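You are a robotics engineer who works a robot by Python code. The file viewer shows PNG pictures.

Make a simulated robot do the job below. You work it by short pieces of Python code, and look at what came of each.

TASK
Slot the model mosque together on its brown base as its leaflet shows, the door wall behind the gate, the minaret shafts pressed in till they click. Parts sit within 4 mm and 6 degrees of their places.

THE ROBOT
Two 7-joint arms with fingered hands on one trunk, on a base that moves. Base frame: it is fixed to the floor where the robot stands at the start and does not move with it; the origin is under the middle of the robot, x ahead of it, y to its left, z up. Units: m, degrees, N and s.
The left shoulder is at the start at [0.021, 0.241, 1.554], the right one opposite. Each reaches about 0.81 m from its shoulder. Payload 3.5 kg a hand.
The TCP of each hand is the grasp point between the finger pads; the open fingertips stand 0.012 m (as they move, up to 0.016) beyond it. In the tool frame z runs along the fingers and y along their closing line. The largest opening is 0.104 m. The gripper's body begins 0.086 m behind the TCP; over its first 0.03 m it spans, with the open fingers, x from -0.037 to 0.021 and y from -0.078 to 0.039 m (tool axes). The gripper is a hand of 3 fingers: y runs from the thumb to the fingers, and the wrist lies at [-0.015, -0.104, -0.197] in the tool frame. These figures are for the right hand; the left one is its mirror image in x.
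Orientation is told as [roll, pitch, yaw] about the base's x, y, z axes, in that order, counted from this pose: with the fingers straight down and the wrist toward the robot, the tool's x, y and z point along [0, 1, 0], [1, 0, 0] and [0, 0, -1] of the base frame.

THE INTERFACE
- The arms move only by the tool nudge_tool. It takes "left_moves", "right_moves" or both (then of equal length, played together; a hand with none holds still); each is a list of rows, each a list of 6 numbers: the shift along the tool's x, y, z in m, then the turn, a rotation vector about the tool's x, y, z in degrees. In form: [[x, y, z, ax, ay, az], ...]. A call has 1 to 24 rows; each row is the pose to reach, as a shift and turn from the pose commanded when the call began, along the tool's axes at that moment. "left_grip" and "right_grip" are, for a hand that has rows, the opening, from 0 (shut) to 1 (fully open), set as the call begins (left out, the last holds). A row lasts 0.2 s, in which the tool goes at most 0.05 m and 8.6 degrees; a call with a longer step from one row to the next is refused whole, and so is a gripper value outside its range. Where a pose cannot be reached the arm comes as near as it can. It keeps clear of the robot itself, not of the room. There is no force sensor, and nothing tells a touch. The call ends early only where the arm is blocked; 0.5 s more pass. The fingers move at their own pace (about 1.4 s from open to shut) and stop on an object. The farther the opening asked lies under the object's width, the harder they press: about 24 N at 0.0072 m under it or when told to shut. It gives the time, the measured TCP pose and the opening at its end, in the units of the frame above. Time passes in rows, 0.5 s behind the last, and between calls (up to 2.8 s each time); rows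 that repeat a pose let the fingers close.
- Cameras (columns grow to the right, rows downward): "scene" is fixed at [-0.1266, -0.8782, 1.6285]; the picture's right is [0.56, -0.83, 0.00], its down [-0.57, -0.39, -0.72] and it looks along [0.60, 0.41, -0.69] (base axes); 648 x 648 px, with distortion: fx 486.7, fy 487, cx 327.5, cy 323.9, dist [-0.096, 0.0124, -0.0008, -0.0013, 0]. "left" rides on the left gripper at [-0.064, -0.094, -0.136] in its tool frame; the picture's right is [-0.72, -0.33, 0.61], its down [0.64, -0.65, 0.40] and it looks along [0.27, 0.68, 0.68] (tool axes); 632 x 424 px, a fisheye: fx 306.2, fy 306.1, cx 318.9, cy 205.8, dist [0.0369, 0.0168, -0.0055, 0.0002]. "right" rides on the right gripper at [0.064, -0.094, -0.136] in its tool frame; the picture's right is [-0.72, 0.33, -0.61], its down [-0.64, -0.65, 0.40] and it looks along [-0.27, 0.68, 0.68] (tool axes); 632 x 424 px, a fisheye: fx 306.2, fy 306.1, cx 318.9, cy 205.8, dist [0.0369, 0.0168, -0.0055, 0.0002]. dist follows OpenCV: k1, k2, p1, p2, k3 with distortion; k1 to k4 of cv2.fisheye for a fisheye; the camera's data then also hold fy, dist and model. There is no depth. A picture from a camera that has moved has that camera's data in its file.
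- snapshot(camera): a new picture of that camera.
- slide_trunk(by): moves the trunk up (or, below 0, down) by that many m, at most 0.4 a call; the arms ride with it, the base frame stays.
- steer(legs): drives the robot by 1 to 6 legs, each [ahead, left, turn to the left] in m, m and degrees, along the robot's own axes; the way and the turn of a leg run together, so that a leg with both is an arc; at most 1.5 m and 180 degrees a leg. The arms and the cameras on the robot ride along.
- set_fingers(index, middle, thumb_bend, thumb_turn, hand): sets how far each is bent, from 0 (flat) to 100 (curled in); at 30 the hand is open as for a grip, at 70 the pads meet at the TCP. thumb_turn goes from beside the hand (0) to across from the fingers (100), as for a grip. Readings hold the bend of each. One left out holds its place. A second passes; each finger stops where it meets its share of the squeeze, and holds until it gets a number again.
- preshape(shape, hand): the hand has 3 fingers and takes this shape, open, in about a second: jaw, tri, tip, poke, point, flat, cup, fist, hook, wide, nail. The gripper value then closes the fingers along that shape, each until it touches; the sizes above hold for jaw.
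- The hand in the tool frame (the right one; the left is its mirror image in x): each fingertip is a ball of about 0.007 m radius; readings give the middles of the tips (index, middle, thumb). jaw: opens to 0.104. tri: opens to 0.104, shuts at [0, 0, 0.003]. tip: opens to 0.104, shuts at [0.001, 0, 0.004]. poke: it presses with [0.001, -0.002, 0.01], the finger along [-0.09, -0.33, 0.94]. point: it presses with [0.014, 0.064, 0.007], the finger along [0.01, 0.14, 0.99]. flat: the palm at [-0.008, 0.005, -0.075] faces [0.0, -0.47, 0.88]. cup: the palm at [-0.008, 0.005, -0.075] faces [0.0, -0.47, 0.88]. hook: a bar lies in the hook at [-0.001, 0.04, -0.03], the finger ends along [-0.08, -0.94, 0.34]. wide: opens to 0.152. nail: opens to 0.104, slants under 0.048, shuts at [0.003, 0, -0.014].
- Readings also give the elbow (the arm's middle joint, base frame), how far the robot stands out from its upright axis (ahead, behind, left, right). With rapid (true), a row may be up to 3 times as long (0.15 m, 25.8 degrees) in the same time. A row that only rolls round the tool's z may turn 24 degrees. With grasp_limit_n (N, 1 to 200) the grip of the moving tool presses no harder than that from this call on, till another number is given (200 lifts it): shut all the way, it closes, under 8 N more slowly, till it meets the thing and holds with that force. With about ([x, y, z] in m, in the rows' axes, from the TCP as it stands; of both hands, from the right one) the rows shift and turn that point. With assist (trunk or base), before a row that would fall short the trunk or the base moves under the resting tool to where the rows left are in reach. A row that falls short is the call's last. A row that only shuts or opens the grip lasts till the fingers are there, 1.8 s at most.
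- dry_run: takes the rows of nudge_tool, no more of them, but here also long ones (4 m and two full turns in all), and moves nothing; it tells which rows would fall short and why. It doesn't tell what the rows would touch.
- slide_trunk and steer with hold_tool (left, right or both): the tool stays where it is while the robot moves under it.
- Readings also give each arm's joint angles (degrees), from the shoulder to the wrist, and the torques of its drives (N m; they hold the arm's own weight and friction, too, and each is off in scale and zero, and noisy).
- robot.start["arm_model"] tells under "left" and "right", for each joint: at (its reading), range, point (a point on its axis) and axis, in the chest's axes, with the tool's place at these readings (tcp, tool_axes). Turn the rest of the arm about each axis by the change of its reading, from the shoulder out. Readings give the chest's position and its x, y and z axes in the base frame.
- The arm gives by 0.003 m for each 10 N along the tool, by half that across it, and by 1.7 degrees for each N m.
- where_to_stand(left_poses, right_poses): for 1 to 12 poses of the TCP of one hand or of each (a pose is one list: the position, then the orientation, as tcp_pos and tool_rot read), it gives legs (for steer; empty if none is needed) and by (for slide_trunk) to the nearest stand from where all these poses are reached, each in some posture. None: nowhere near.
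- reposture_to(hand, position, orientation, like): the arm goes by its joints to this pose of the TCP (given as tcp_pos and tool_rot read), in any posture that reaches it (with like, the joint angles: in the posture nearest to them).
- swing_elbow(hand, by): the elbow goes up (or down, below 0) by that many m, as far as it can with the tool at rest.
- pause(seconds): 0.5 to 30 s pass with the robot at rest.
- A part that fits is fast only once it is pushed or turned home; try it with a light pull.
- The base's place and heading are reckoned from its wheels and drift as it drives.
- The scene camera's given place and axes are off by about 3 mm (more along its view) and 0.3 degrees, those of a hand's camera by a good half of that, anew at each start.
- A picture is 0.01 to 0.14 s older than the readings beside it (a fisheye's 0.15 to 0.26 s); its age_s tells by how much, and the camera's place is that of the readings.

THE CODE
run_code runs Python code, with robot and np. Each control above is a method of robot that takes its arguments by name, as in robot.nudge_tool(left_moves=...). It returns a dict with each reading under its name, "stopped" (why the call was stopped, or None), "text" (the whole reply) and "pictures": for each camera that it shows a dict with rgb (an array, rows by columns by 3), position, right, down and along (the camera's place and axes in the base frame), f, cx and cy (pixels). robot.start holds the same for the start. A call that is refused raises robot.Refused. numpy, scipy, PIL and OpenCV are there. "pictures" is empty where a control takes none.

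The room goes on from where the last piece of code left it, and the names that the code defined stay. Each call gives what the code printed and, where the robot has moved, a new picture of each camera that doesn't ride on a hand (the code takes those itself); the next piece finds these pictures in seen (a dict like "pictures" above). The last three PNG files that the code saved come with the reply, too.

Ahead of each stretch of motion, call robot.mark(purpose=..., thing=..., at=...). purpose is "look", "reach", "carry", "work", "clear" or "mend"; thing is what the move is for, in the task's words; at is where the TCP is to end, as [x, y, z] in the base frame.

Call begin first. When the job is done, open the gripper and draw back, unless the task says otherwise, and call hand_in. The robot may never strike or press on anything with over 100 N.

Request:
begin()

```text
The code runs in /workdir/runs/start0.
clock: 0.0
left_tcp_pos: [0.2821, -0.0311, 1.0888]
left_tool_rot: [-0.1, 0.1, 0.0]
left_width: 0.1035
left_shape: jaw
left_bend: [30.0, 30.0, 30.0, 97.0]
left_fingertips: [[-0.006, 0.0584, 0.0029], [0.0112, 0.0586, 0.0044], [-0.0002, -0.0589, 0.0017]]
left_joint angles: [8.3, 5.4, -67.5, 103.9, -24.5, -87.5, 66.4]
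left_joint torques: [3.2, -6.9, 1.79, 4.63, -0.47, 0.25, 0.06]
left_elbow: [0.0767, 0.2424, 1.2563]
right_tcp_pos: [0.1316, -0.577, 1.135]
right_tool_rot: [0.1, -0.1, 0.1]
right_width: 0.1036
right_shape: jaw
right_bend: [30.0, 30.0, 30.0, 97.0]
right_fingertips: [[0.0062, 0.0577, 0.0034], [-0.0113, 0.0587, 0.0043], [0.0004, -0.0593, 0.0021]]
right_joint angles: [-30.8, 16.7, 67.1, 100.5, 65.8, -78.9, -56.1]
right_joint torques: [-2.38, 7.22, 3.41, 5.13, 0.54, 0.2, -0.03]
right_elbow: [-0.1135, -0.3515, 1.3079]
trunk travel left (down, up): [-0.648, 0.106]
robot x, y, heading: [0.0013, 0.0014, -0.0]
stands out: [0.358, 0.24, 0.307, 0.641]
chest position: [0.0012, 0.0005, 1.554]
chest axes: [[1.0, 0.0, -0.0024], [0.0, 1.0, 0.0], [0.0024, 0.0, 1.0]]
at 0 s; pictures: scene
```

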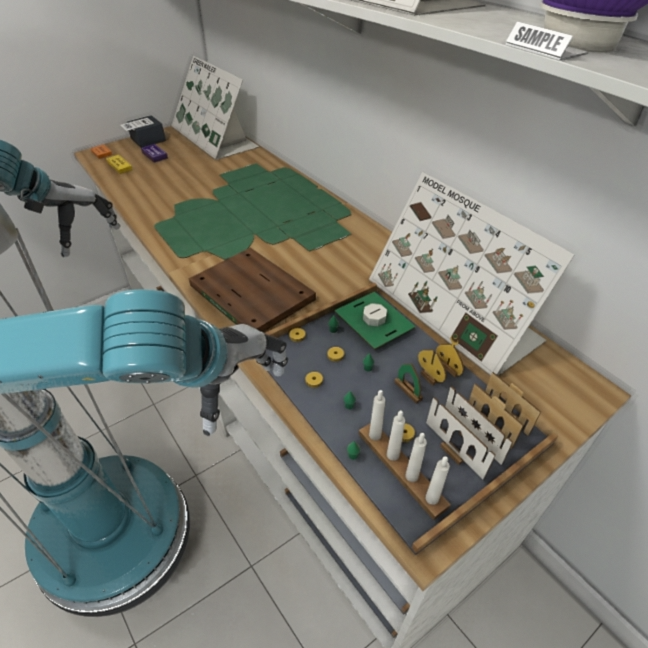

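```python
import cv2, json
from PIL import Image
print(robot.start.keys())
for k,v in robot.start.items():
    if k not in('pictures','text'): print(k, v)
P={}
for c in ['scene','left','right']:
    r=robot.snapshot(camera=c)
    p=r['pictures'][c]; P[c]=p
    print(c,{k:v for k,v in p.items() if k!='rgb'})
def crop(img,x0,y0,x1,y1,s,name):
    im=Image.fromarray(np.asarray(img)[y0:y1,x0:x1]); im=im.resize((int((x1-x0)*s),int((y1-y0)*s)),Image.BICUBIC); im.save(name)
crop(P['scene']['rgb'],360,160,590,390,5,'leaf.png')
Image.fromarray(P['left']['rgb']).save('l.png');Image.fromarray(P['right']['rgb']).save('r.png')
```

```text
dict_keys(['stopped', 'text', 'clock', 'left_tcp_pos', 'left_tool_rot', 'left_width', 'left_shape', 'left_bend', 'left_fingertips', 'left_joint angles', 'left_joint torques', 'left_elbow', 'right_tcp_pos', 'right_tool_rot', 'right_width', 'right_shape', 'right_bend', 'right_fingertips', 'right_joint angles', 'right_joint torques', 'right_elbow', 'trunk travel left (down, up)', 'robot x, y, heading', 'stands out', 'chest position', 'chest axes', 'pictures', 'arm_model'])
stopped None
clock 0.0
left_tcp_pos [0.2821, -0.0311, 1.0888]
left_tool_rot [-0.1, 0.1, 0.0]
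left_width 0.1035
left_shape jaw
left_bend [30.0, 30.0, 30.0, 97.0]
left_fingertips [[-0.006, 0.0584, 0.0029], [0.0112, 0.0586, 0.0044], [-0.0002, -0.0589, 0.0017]]
left_joint angles [8.3, 5.4, -67.5, 103.9, -24.5, -87.5, 66.4]
left_joint torques [3.2, -6.9, 1.79, 4.63, -0.47, 0.25, 0.06]
left_elbow [0.0767, 0.2424, 1.2563]
right_tcp_pos [0.1316, -0.577, 1.135]
right_tool_rot [0.1, -0.1, 0.1]
right_width 0.1036
right_shape jaw
right_bend [30.0, 30.0, 30.0, 97.0]
right_fingertips [[0.0062, 0.0577, 0.0034], [-0.0113, 0.0587, 0.0043], [0.0004, -0.0593, 0.0021]]
right_joint angles [-30.8, 16.7, 67.1, 100.5, 65.8, -78.9, -56.1]
right_joint torques [-2.38, 7.22, 3.41, 5.13, 0.54, 0.2, -0.03]
right_elbow [-0.1135, -0.3515, 1.3079]
trunk travel left (down, up) [-0.648, 0.106]
robot x, y, heading [0.0013, 0.0014, -0.0]
stands out [0.358, 0.24, 0.307, 0.641]
chest position [0.0012, 0.0005, 1.554]
chest axes [[1.0, 0.0, -0.0024], [0.0, 1.0, 0.0], [0.0024, 0.0, 1.0]]
arm_model {'left': {'at': [8.27, 5.41, -67.51, 103.87, -24.49, -87.46, 66.41], 'range': [[-66.0, 170.0], [-23.0, 147.0], [-147.0, 147.0], [2.0, 144.0], [-164.0, 164.0], [-115.0, 115.0], [-172.0, 172.0]], 'point': [[0.02, 0.1735, 0.0], [0.02, 0.2405, 0.0], [0.0329, 0.249, -0.0891], [0.0744, 0.2425, -0.298], [0.1119, 0.1573, -0.3074], [0.1772, -0.0161, -0.2684], [0.2104, -0.0161, -0.3123]], 'axis': [[0.0, -1.0, 0.0], [0.9896, 0.0, 0.1438], [-0.1432, -0.0943, 0.9852], [-0.9092, -0.3807, -0.1686], [-0.3453, 0.9157, -0.2058], [-0.7309, -0.3999, -0.5531], [-0.6034, 0.0, 0.7974]], 'slides': [False, False, False, False, False, False, False], 'tcp': [0.2821, -0.0312, -0.4655], 'tool_axes': [[0.0003, 1.0, 0.0001], [1.0, -0.0003, 0.002], [0.002, 0.0001, -1.0]]}, 'right': {'at': [-30.77, 16.68, 67.07, 100.5, 65.84, -78.95, -56.15],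 'range': [[-66.0, 170.0], [-23.0, 147.0], [-147.0, 147.0], [2.0, 144.0], [-164.0, 164.0], [-115.0, 115.0], [-172.0, 172.0]], 'point': [[0.02, -0.1735, 0.0], [0.02, -0.2405, 0.0], [-0.0243, -0.2665, -0.0745], [-0.1143, -0.3524, -0.2475], [-0.0765, -0.4378, -0.2548], [0.0279, -0.5921, -0.2212], [0.0611, -0.5921, -0.265]], 'axis': [[0.0, -1.0, 0.0], [-0.8593, 0.0, 0.5115], [-0.49, -0.287, -0.8231], [-0.7341, -0.3733, 0.5672], [0.5515, -0.8151, 0.1774], [-0.6619, -0.557, -0.5016], [0.604, 0.0, -0.797]], 'slides': [False, False, False, False, False, False, False], 'tcp': [0.1329, -0.577, -0.4181], 'tool_axes': [[0.0, 1.0, 0.0001], [1.0, 0.0, 0.0027], [0.0027, 0.0001, -1.0]]}}
scene {'position': array([-0.1266, -0.8782,  1.6285]), 'right': array([ 0.5634, -0.8262,  0.    ]), 'down': array([-0.5719, -0.39  , -0.7217]), 'along': array([ 0.5962,  0.4066, -0.6922]), 'f': 486.7, 'cx': 327.5, 'cy': 323.9, 'fy': 487.0, 'dist': array([-0.096 ,  0.0124, -0.0008, -0.0013,  0.    ]), 'model': 'radial', 'age_s': 0.11}
left {'position': array([ 0.1872, -0.0935,  1.2241]), 'right': array([-0.3273, -0.7179, -0.6145]), 'down': array([-0.6531,  0.6418, -0.402 ]), 'along': array([ 0.6829,  0.2698, -0.6789]), 'f': 306.2, 'cx': 318.9, 'cy': 205.8, 'fy': 306.1, 'dist': array([ 0.0369,  0.0168, -0.0055,  0.0002]), 'model': 'fisheye', 'age_s': 0.182}
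right {'position': array([ 0.0377, -0.5135,  1.2709]), 'right': array([ 0.3265, -0.7181,  0.6146]), 'down': array([-0.6525, -0.6417, -0.4032]), 'along': array([ 0.6839, -0.2694, -0.678 ]), 'f': 306.2, 'cx': 318.9, 'cy': 205.8, 'fy': 306.1, 'dist': array([ 0.0369,  0.0168, -0.0055,  0.0002]), 'model': 'fisheye', 'age_s': 0.196}
at 0 s; pictures: leaf.png, l.png, r.png
```

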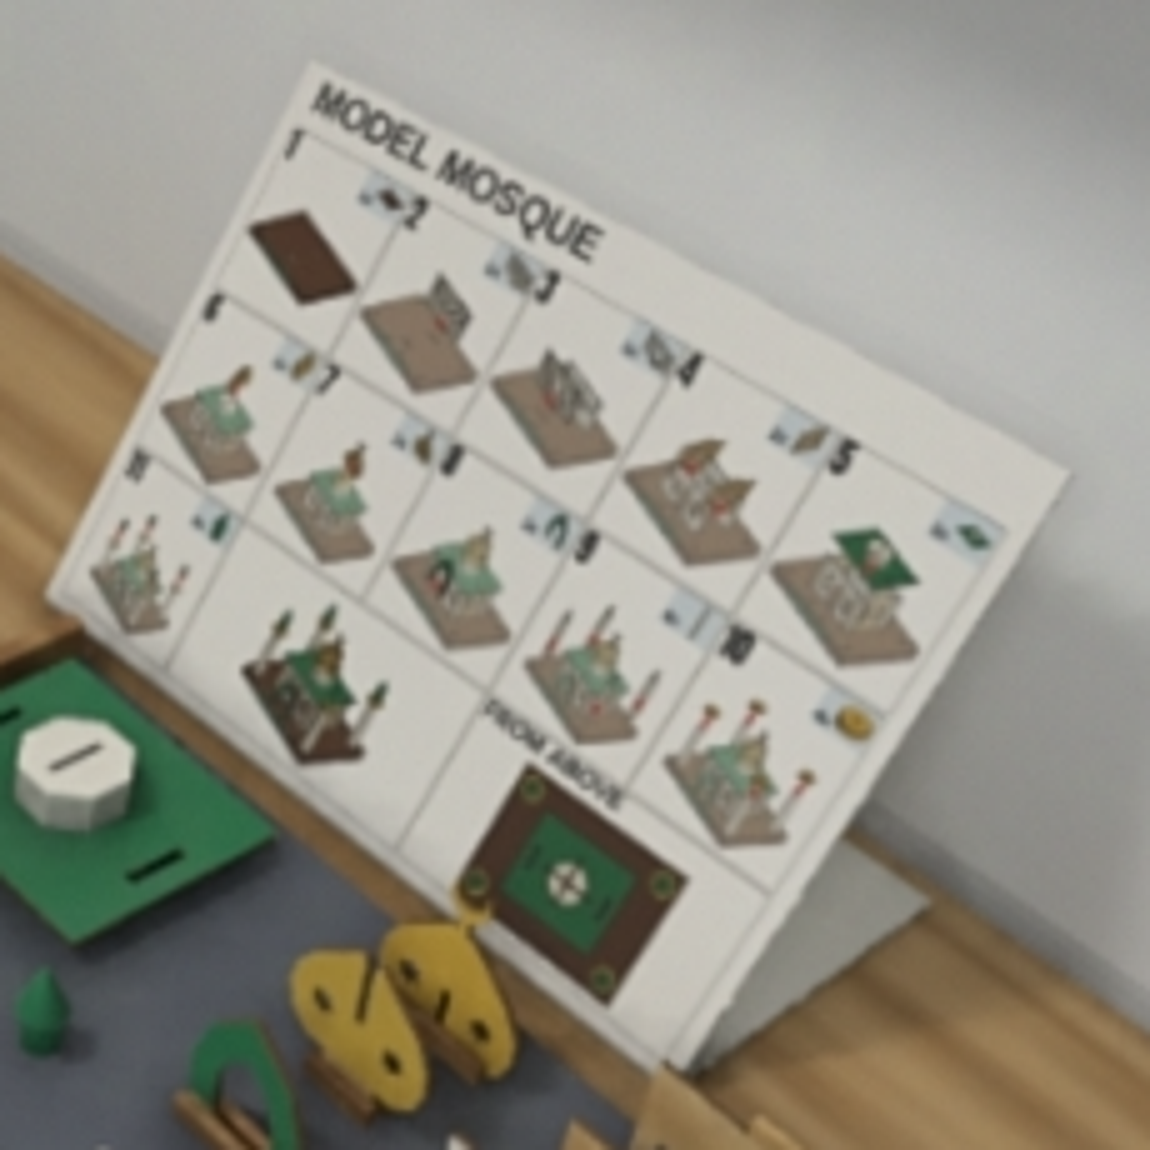

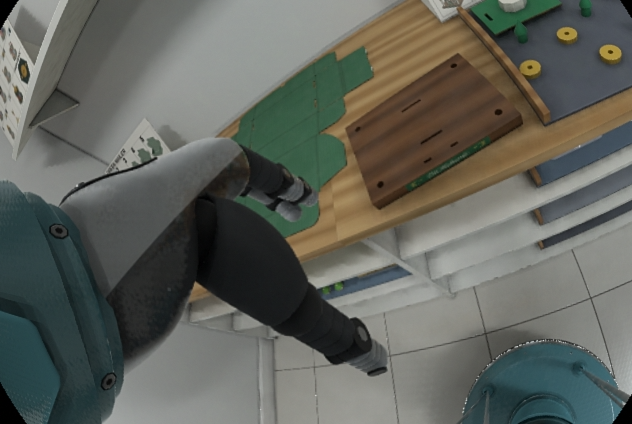

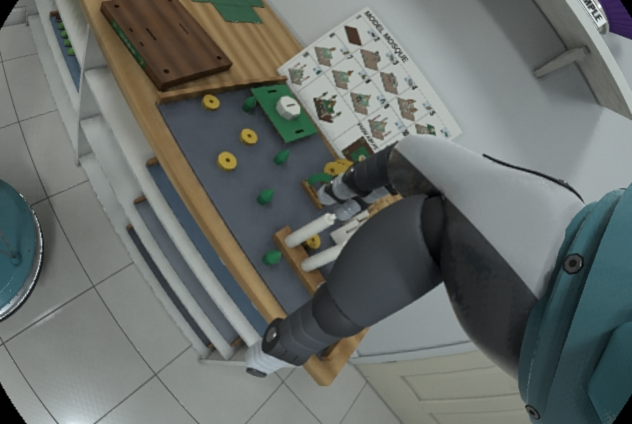

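```python
crop(P['scene']['rgb'],320,280,570,560,4.5,'a.png')
crop(P['scene']['rgb'],180,240,360,400,6,'b.png')
crop(P['right']['rgb'],260,0,480,200,5.5,'c.png')
```

```text
at 0 s; pictures: a.png, b.png, c.png
```

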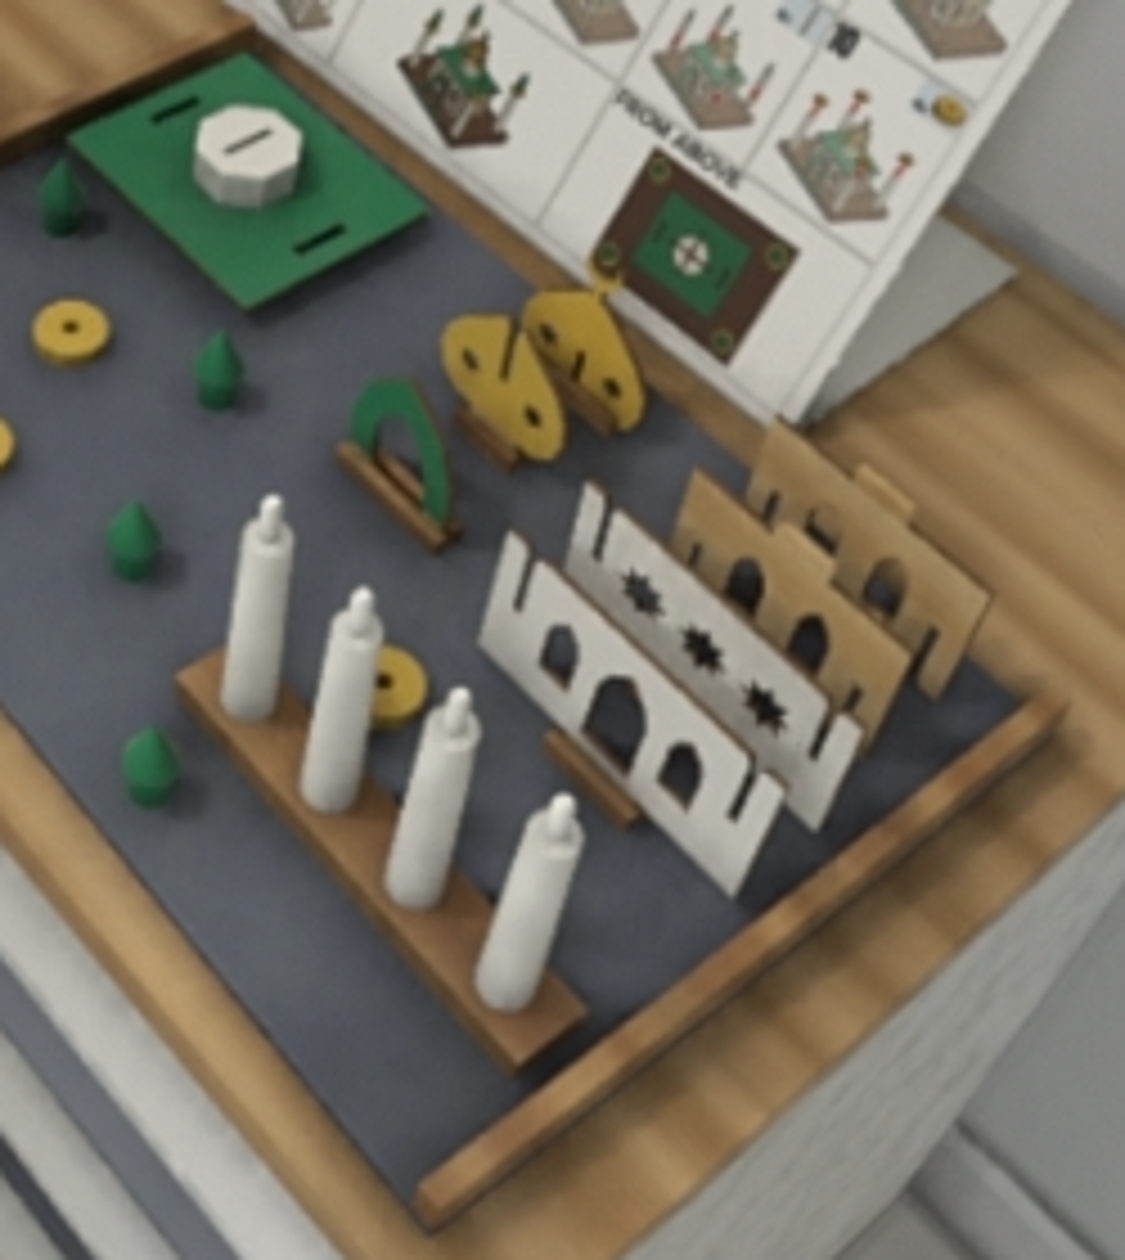

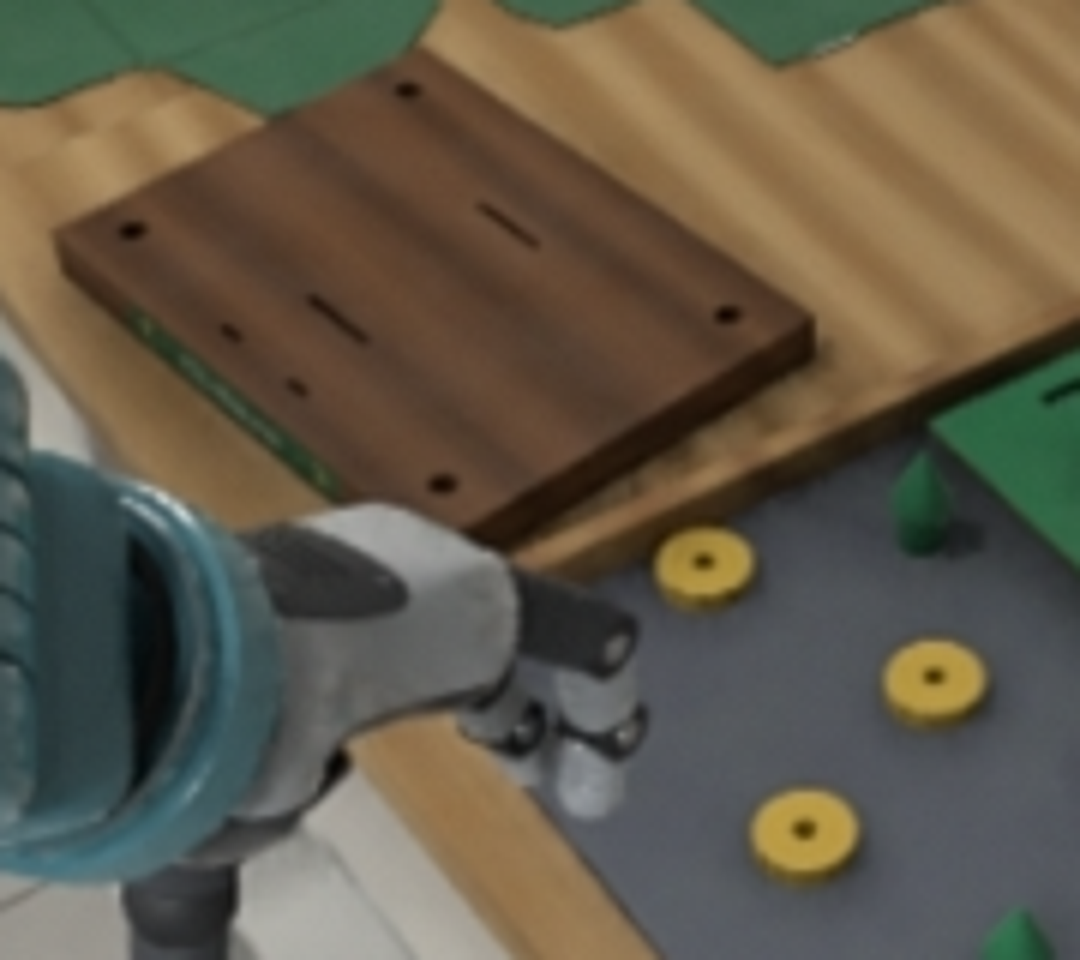

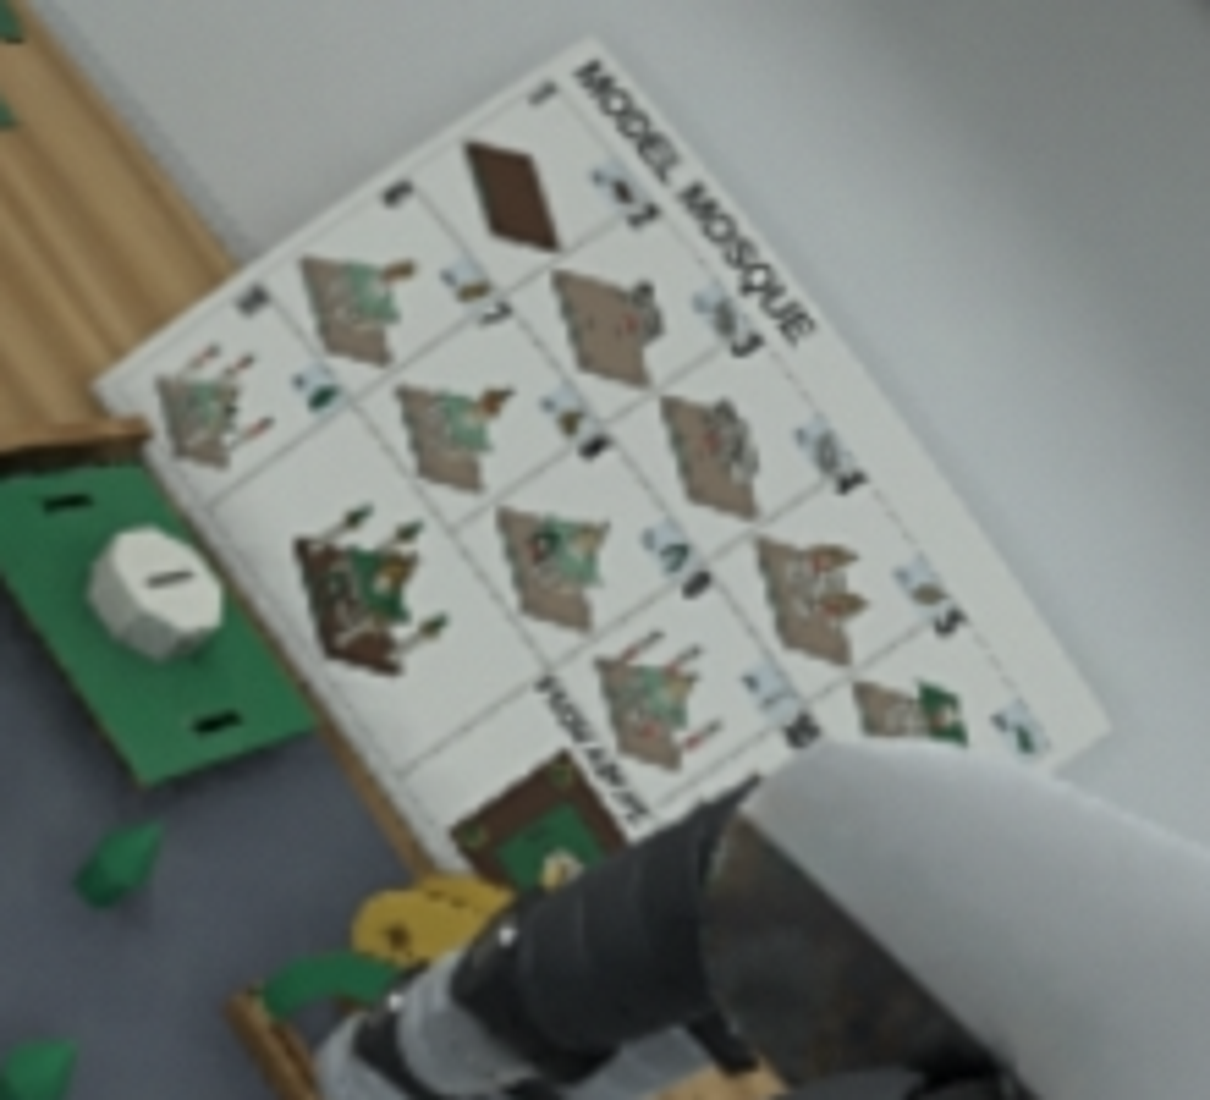

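```python
from scipy.spatial.transform import Rotation as Rot
from scipy.optimize import least_squares
from PIL import ImageDraw
np.set_printoptions(precision=4,suppress=True,linewidth=150)
def Kmat(p): return np.array([[p['f'],0,p['cx']],[0,p['fy'],p['cy']],[0,0,1.]])
def Rcam(p):
    M=np.array([p['right'],p['down'],p['along']],float)
    U,_,Vt=np.linalg.svd(M); return U@Vt
def proj(p,X):
    X=np.atleast_2d(np.asarray(X,float)); c=(X-p['position'])@Rcam(p).T
    d=p['dist']
    if p['model']=='fisheye':
        r=np.hypot(c[:,0],c[:,1]); th=np.arctan2(r,c[:,2])
        td=th*(1+d[0]*th**2+d[1]*th**4+d[2]*th**6+d[3]*th**8)
        s=td/np.maximum(r,1e-12); x=c[:,0]*s; y=c[:,1]*s
    else:
        a=c[:,0]/c[:,2]; b=c[:,1]/c[:,2]; r2=a*a+b*b
        k=1+d[0]*r2+d[1]*r2**2+d[4]*r2**3
        x=a*k+2*d[2]*a*b+d[3]*(r2+2*a*a); y=b*k+d[2]*(r2+2*b*b)+2*d[3]*a*b
    return np.stack([p['f']*x+p['cx'],p['fy']*y+p['cy']],1)
def rays(p,uv):
    uv=np.atleast_2d(np.asarray(uv,float)); d=p['dist']
    x=(uv[:,0]-p['cx'])/p['f']; y=(uv[:,1]-p['cy'])/p['fy']
    if p['model']=='fisheye':
        td=np.hypot(x,y); th=td.copy()
        for _ in range(20):
            f=th*(1+d[0]*th**2+d[1]*th**4+d[2]*th**6+d[3]*th**8)-td
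            g=1+3*d[0]*th**2+5*d[1]*th**4+7*d[2]*th**6+9*d[3]*th**8; th-=f/g
        s=np.sin(th)/np.maximum(td,1e-12); c=np.stack([x*s,y*s,np.cos(th)],1)
    else:
        a=x.copy(); b=y.copy()
        for _ in range(30):
            r2=a*a+b*b; k=1+d[0]*r2+d[1]*r2**2+d[4]*r2**3
            a,b=(x-2*d[2]*a*b-d[3]*(r2+2*a*a))/k,(y-d[2]*(r2+2*b*b)-2*d[3]*a*b)/k
        c=np.stack([a,b,np.ones_like(a)],1); c/=np.linalg.norm(c,axis=1)[:,None]
    return c@Rcam(p)
def onz(p,uv,z):
    r=rays(p,uv); t=(z-p['position'][2])/r[:,2]; return p['position']+r*t[:,None]
def onplane(p,uv,p0,n):
    r=rays(p,uv); t=((np.asarray(p0)-p['position'])@n)/(r@n); return p['position']+r*t[:,None]
def tri(obs):
    A=np.zeros((3,3)); b=np.zeros(3)
    for p,uv in obs:
        r=rays(p,uv)[0]; M=np.eye(3)-np.outer(r,r); A+=M; b+=M@p['position']
    X=np.linalg.solve(A,b)
    return X,[ (proj(p,X)[0]-uv).round(1).tolist() for p,uv in obs]
def view(p,x0,y0,x1,y1,s,name,pts=None,lines=None,grid=10,gain=1.0):
    img=np.asarray(p['rgb']).astype(np.float32)
    W=int((x1-x0)*s);H=int((y1-y0)*s)
    M=np.array([[1/s,0,x0],[0,1/s,y0]],float)   # out pixel (i,j) <-> src (x0+i/s, y0+j/s)
    o=cv2.warpAffine(img,M,(W,H),flags=cv2.INTER_CUBIC|cv2.WARP_INVERSE_MAP)
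    if gain!=1: o=255*(np.clip(o,0,255)/255)**(1/gain)
    im=Image.fromarray(np.clip(o,0,255).astype(np.uint8)); d=ImageDraw.Draw(im)
    if grid:
        for x in range(int(np.ceil(x0/grid))*grid,int(x1),grid):
            d.line([((x-x0)*s,0),((x-x0)*s,8)],fill=(255,0,255)); d.text(((x-x0)*s+2,8),str(x),fill=(255,0,255))
        for y in range(int(np.ceil(y0/grid))*grid,int(y1),grid):
            d.line([(0,(y-y0)*s),(8,(y-y0)*s)],fill=(255,0,255)); d.text((10,(y-y0)*s-5),str(y),fill=(255,0,255))
    if pts is not None:
        for u,v in proj(p,pts):
            a,b=(u-x0)*s,(v-y0)*s; d.line([(a-4,b),(a+4,b)],fill=(255,0,0)); d.line([(a,b-4),(a,b+4)],fill=(255,0,0))
    if lines is not None:
        for L in lines:
            L=np.asarray(L,float); Q=np.concatenate([np.linspace(L[i],L[i+1],6) for i in range(len(L)-1)])
            d.line([((u-x0)*s,(v-y0)*s) for u,v in proj(p,Q)],fill=(255,0,0))
    im.save(name); return im
view(P['left'],335,40,535,220,6,'a.png',gain=1.4)
view(P['right'],90,0,290,180,6,'b.png',gain=1.4)
view(P['scene'],180,240,380,420,6,'c.png',gain=1.4)
```

```text
at 0 s; pictures: a.png, b.png, c.png
```

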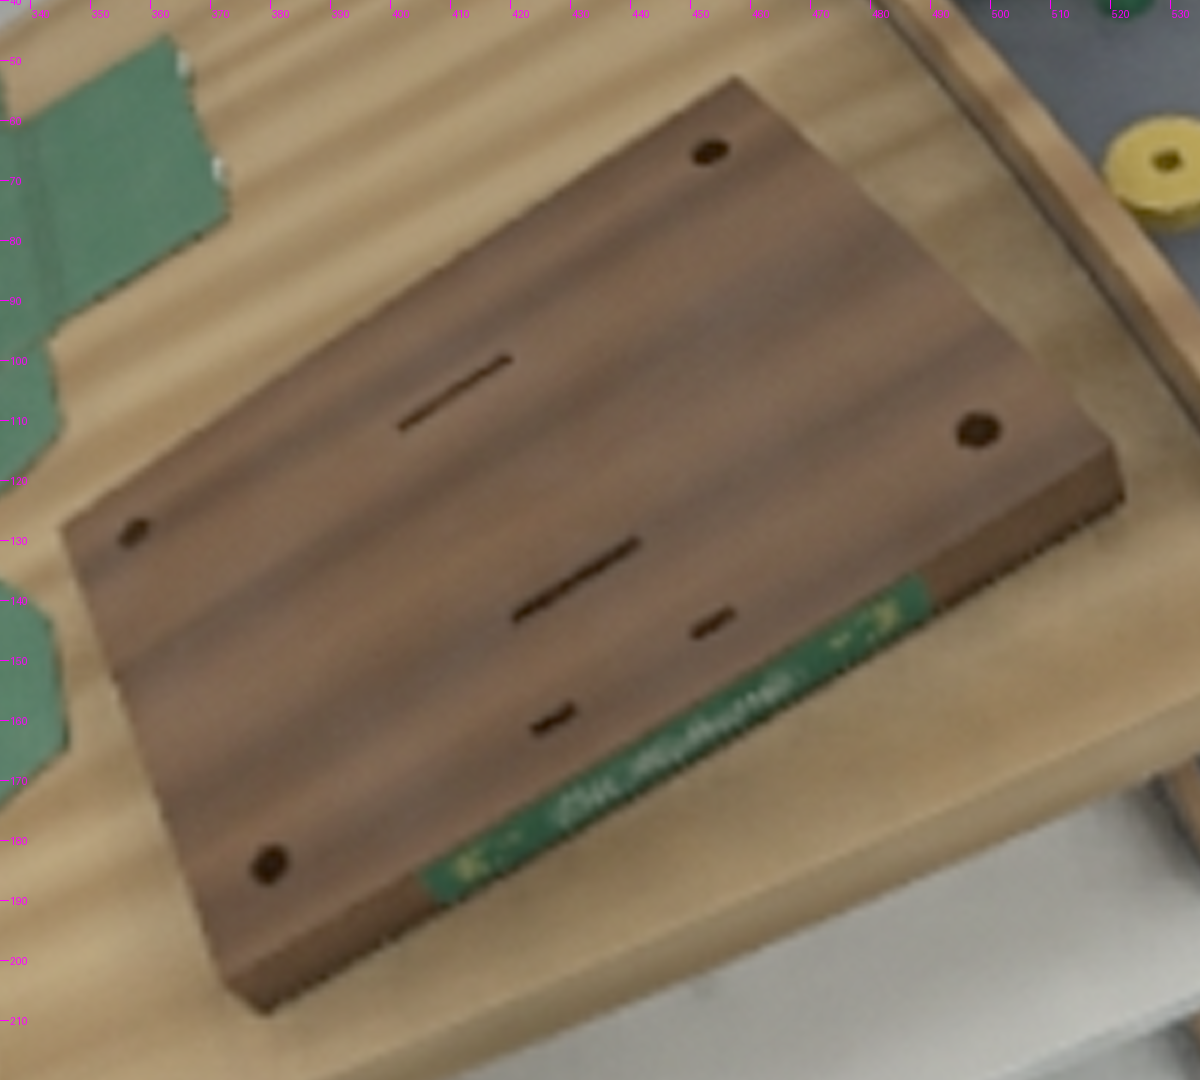

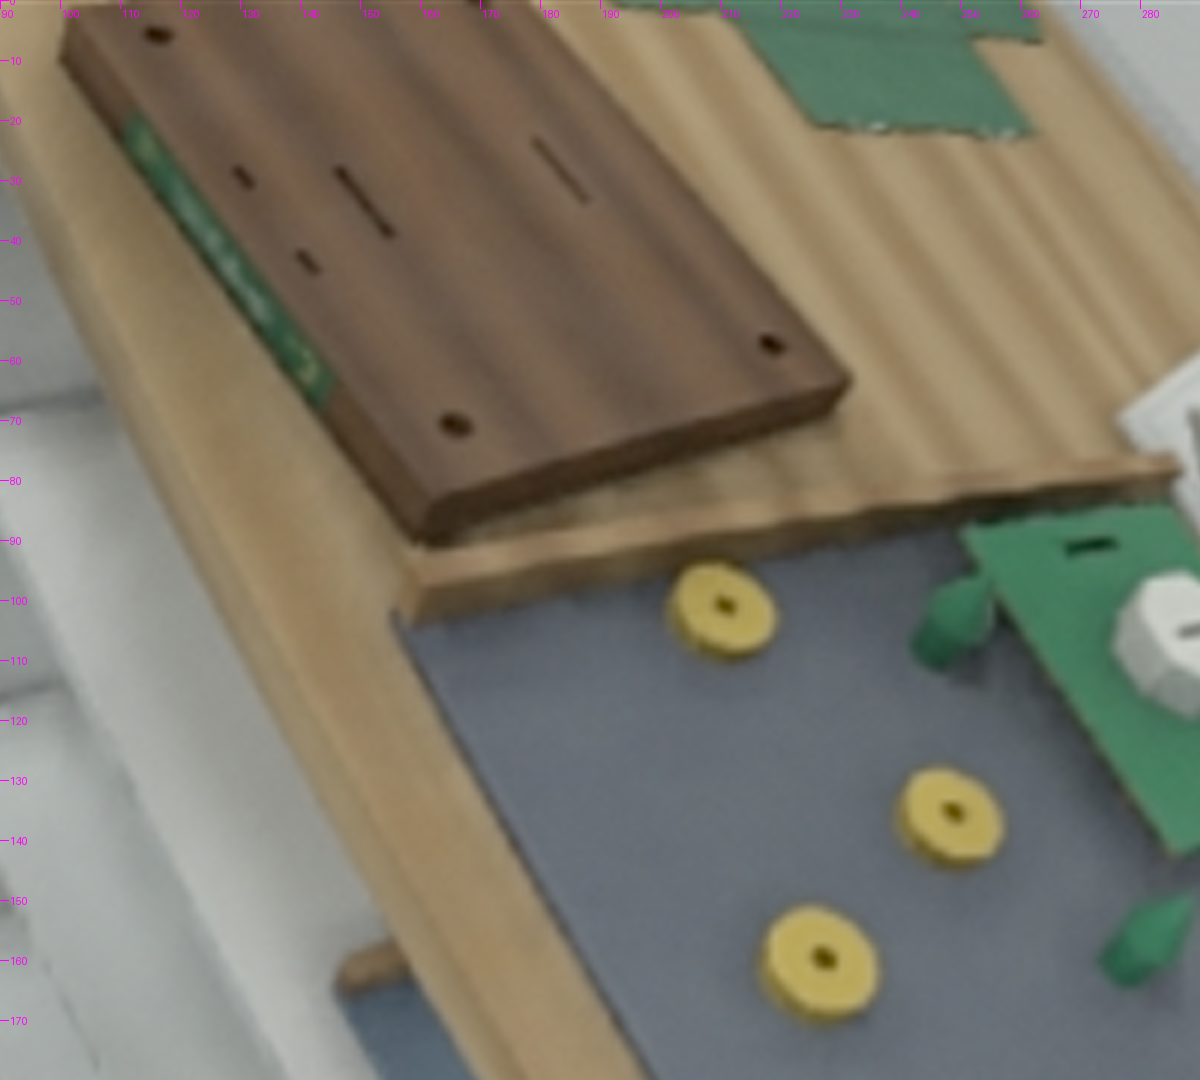

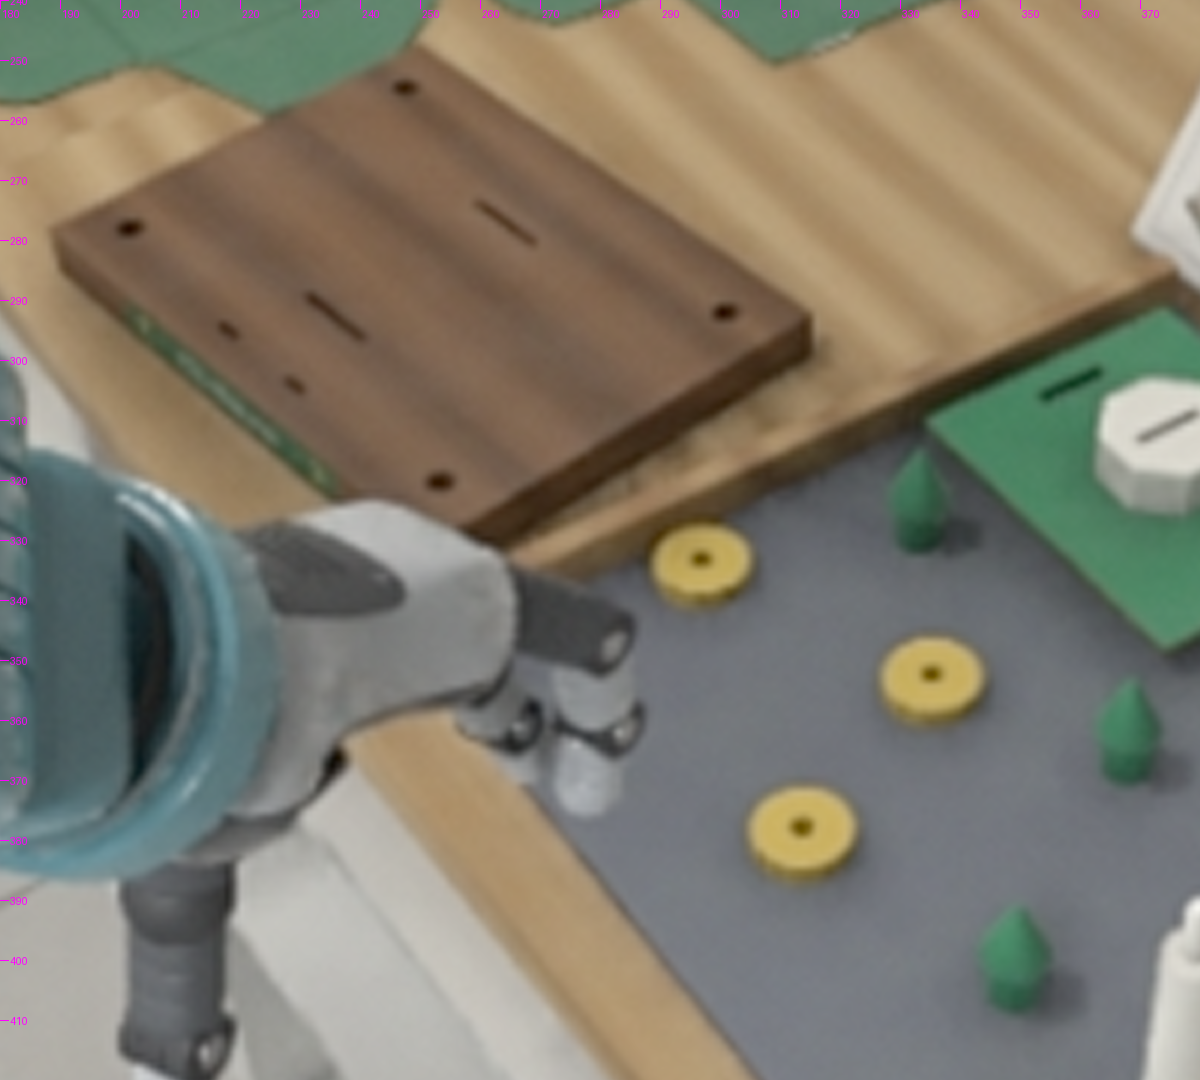

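```python
def blob(p,u,v,r=5,dark=True,ch=None,frac=0.35):
    img=np.asarray(p['rgb']).astype(float); g=img.mean(2) if ch is None else img[...,ch]
    for it in range(3):
        x0=int(round(u))-r;y0=int(round(v))-r
        x0=max(x0,0);y0=max(y0,0)
        w=g[y0:y0+2*r+1,x0:x0+2*r+1]
        border=np.concatenate([w[0],w[-1],w[:,0],w[:,-1]]); bg=np.median(border)
        d=(bg-w) if dark else (w-bg)
        d=np.clip(d-frac*d.max(),0,None)
        yy,xx=np.mgrid[:w.shape[0],:w.shape[1]]
        u=x0+(d*xx).sum()/d.sum(); v=y0+(d*yy).sum()/d.sum()
    return np.array([u,v])
S,L,R=P['scene'],P['left'],P['right']
feat={
 'hFL':{'scene':(201.5,278,4),'left':(380,184,6),'right':(116.3,5.7,4)},
 'hFR':{'scene':(253.3,320,4),'left':(498,111.7,6),'right':(166,70.7,5)},
 'hBR':{'scene':(300.8,292,4),'left':(453.3,65.2,5),'right':(218.5,57.5,4)},
 'hBL':{'scene':(247.5,254.5,4),'left':(357.3,128.7,5)},
 'sF':{'scene':(236,292.8,8),'left':(431,136.7,13),'right':(150.7,33.6,8)},
 'sB':{'scene':(264.2,277,7),'left':(410.8,105.5,12),'right':(183.5,28.5,8)},
 'gL':{'scene':(218,295,4),'left':(427.2,160,6),'right':(130.6,29.6,4)},
 'gR':{'scene':(229,304,4),'left':(453.7,143.9,6),'right':(141.4,43.6,4)},
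 'ring1':{'scene':(296.8,333,3),'left':(529.4,66.7,4),'right':(211,100.8,3)},
 'ring2':{'scene':(335.2,352.3,3),'left':(567,34,4),'right':(248.8,135.2,3)},
 'ring3':{'scene':(313.6,377.8,3),'left':(610,52,4),'right':(227.3,159.7,3)},
}
OBS={}
for k,f in feat.items():
    o=[(P[c],blob(P[c],*v)) for c,v in f.items()]
    OBS[k]=o
    X,e=tri(o); print(k,X,e)
    if len(o)==3: print('     LR',tri(o[1:]))
```

```text
hFL [ 0.5069 -0.0559  0.8478] [[1.4, -0.4], [1.1, 0.7], [-1.2, -0.9]]
     LR (array([ 0.5129, -0.0547,  0.8431]), [[0.1, 0.2], [0.2, -0.1]])
hFR [ 0.4625 -0.269   0.8452] [[1.2, -0.3], [0.8, 0.2], [-1.3, -0.7]]
     LR (array([ 0.4663, -0.27  ,  0.8421]), [[-0.1, -0.1], [-0.1, 0.1]])
hBR [ 0.6062 -0.3003  0.8457] [[0.9, -0.0], [0.5, -0.2], [-1.0, -0.7]]
     LR (array([ 0.6108, -0.3015,  0.8424]), [[-0.1, -0.1], [-0.1, 0.1]])
hBL [ 0.6468 -0.0871  0.8509] [[0.1, -0.4], [0.5, 0.4]]
sF [ 0.5131 -0.1676  0.847 ] [[1.3, -0.2], [0.9, 0.3], [-1.3, -0.9]]
     LR (array([ 0.5183, -0.1678,  0.8429]), [[0.0, 0.0], [0.0, -0.0]])
sB [ 0.5996 -0.188   0.8465] [[1.0, 0.4], [0.8, 0.5], [-0.5, -1.4]]
     LR (array([ 0.6048, -0.1884,  0.8421]), [[0.4, 0.6], [0.4, -0.4]])
gL [ 0.4826 -0.1371  0.8462] [[1.4, -0.4], [1.0, 0.6], [-1.3, -0.8]]
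     LR (array([ 0.4876, -0.137 ,  0.8423]), [[0.0, 0.1], [0.0, -0.0]])
gR [ 0.4725 -0.1834  0.8461] [[1.3, -0.4], [0.9, 0.4], [-1.3, -0.7]]
     LR (array([ 0.4769, -0.1838,  0.8426]), [[0.0, 0.0], [0.0, -0.0]])
ring1 [ 0.4904 -0.3748  0.8386] [[1.0, -0.1], [0.6, -0.1], [-1.2, -0.6]]
     LR (array([ 0.494 , -0.3764,  0.8356]), [[-0.1, -0.2], [-0.2, 0.1]])
ring2 [ 0.4903 -0.4801  0.8377] [[0.8, -0.1], [0.3, -0.4], [-1.1, -0.3]]
     LR (array([ 0.4931, -0.4819,  0.8353]), [[-0.3, -0.4], [-0.3, 0.3]])
ring3 [ 0.4048 -0.483   0.837 ] [[1.0, -0.3], [0.5, -0.3], [-1.4, -0.3]]
     LR (array([ 0.4075, -0.4849,  0.8346]), [[-0.3, -0.5], [-0.4, 0.3]])
at 0 s; pictures: none, as the robot has not moved
```

```python
def adj(p,d):
    q=dict(p); Rm=Rot.from_rotvec(d[3:6]).as_matrix(); M=Rcam(p)@Rm.T
    q['position']=p['position']+d[:3]; q['right'],q['down'],q['along']=M; return q
keys=list(OBS)
X0=np.array([tri(OBS[k])[0] for k in keys])
def res(x):
    cams={'scene':adj(S,x[0:6]),'left':adj(L,x[6:12]),'right':adj(R,x[12:18])}
    X=x[18:].reshape(-1,3); r=[]
    for i,k in enumerate(keys):
        for c,(p,uv) in zip(feat[k],OBS[k]): r+=list((proj(cams[c],X[i])[0]-uv)/0.2)
    r+=list(x[0:3]/0.004)+list(x[3:6]/np.radians(0.3))
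    for o in (6,12): r+=list(x[o:o+3]/0.0018)+list(x[o+3:o+6]/np.radians(0.18))
    z=X[:8,2]; r+=list((z-z.mean())/0.0002); z=X[8:11,2]; r+=list((z-z.mean())/0.0002)
    return np.array(r)
s=least_squares(res,np.r_[np.zeros(18),X0.ravel()],x_scale=0.001)
print(s.x[:18].reshape(3,6)); print(s.x[18:].reshape(-1,3)); print(np.sqrt((s.fun**2).mean()))
dS=s.x[:6]; S1=adj(S,dS); L1=adj(L,s.x[6:12]); R1=adj(R,s.x[12:18])
view(S1,410,360,560,510,8,'a.png',gain=1.2)
view(R1,240,140,420,320,6.5,'b.png',gain=1.3)
view(S1,325,280,475,430,8,'c.png',gain=1.2)
```

```text
[[ 0.0042 -0.0008 -0.0019 -0.0004  0.0005 -0.0049]
 [ 0.0004  0.0004  0.0009 -0.0042  0.0014  0.0027]
 [-0.0013 -0.0003 -0.0005 -0.0003 -0.0028 -0.0016]]
[[ 0.5142 -0.0548  0.8424]
 [ 0.4673 -0.2708  0.8423]
 [ 0.6126 -0.3022  0.8423]
 [ 0.6592 -0.0867  0.8423]
 [ 0.5197 -0.1682  0.8424]
 [ 0.6068 -0.1888  0.8423]
 [ 0.4884 -0.1376  0.8423]
 [ 0.478  -0.1844  0.8423]
 [ 0.4951 -0.3774  0.8359]
 [ 0.4943 -0.4832  0.8359]
 [ 0.408  -0.4859  0.8358]]
0.5799418761099421
at 0 s; pictures: a.png, b.png, c.png
```

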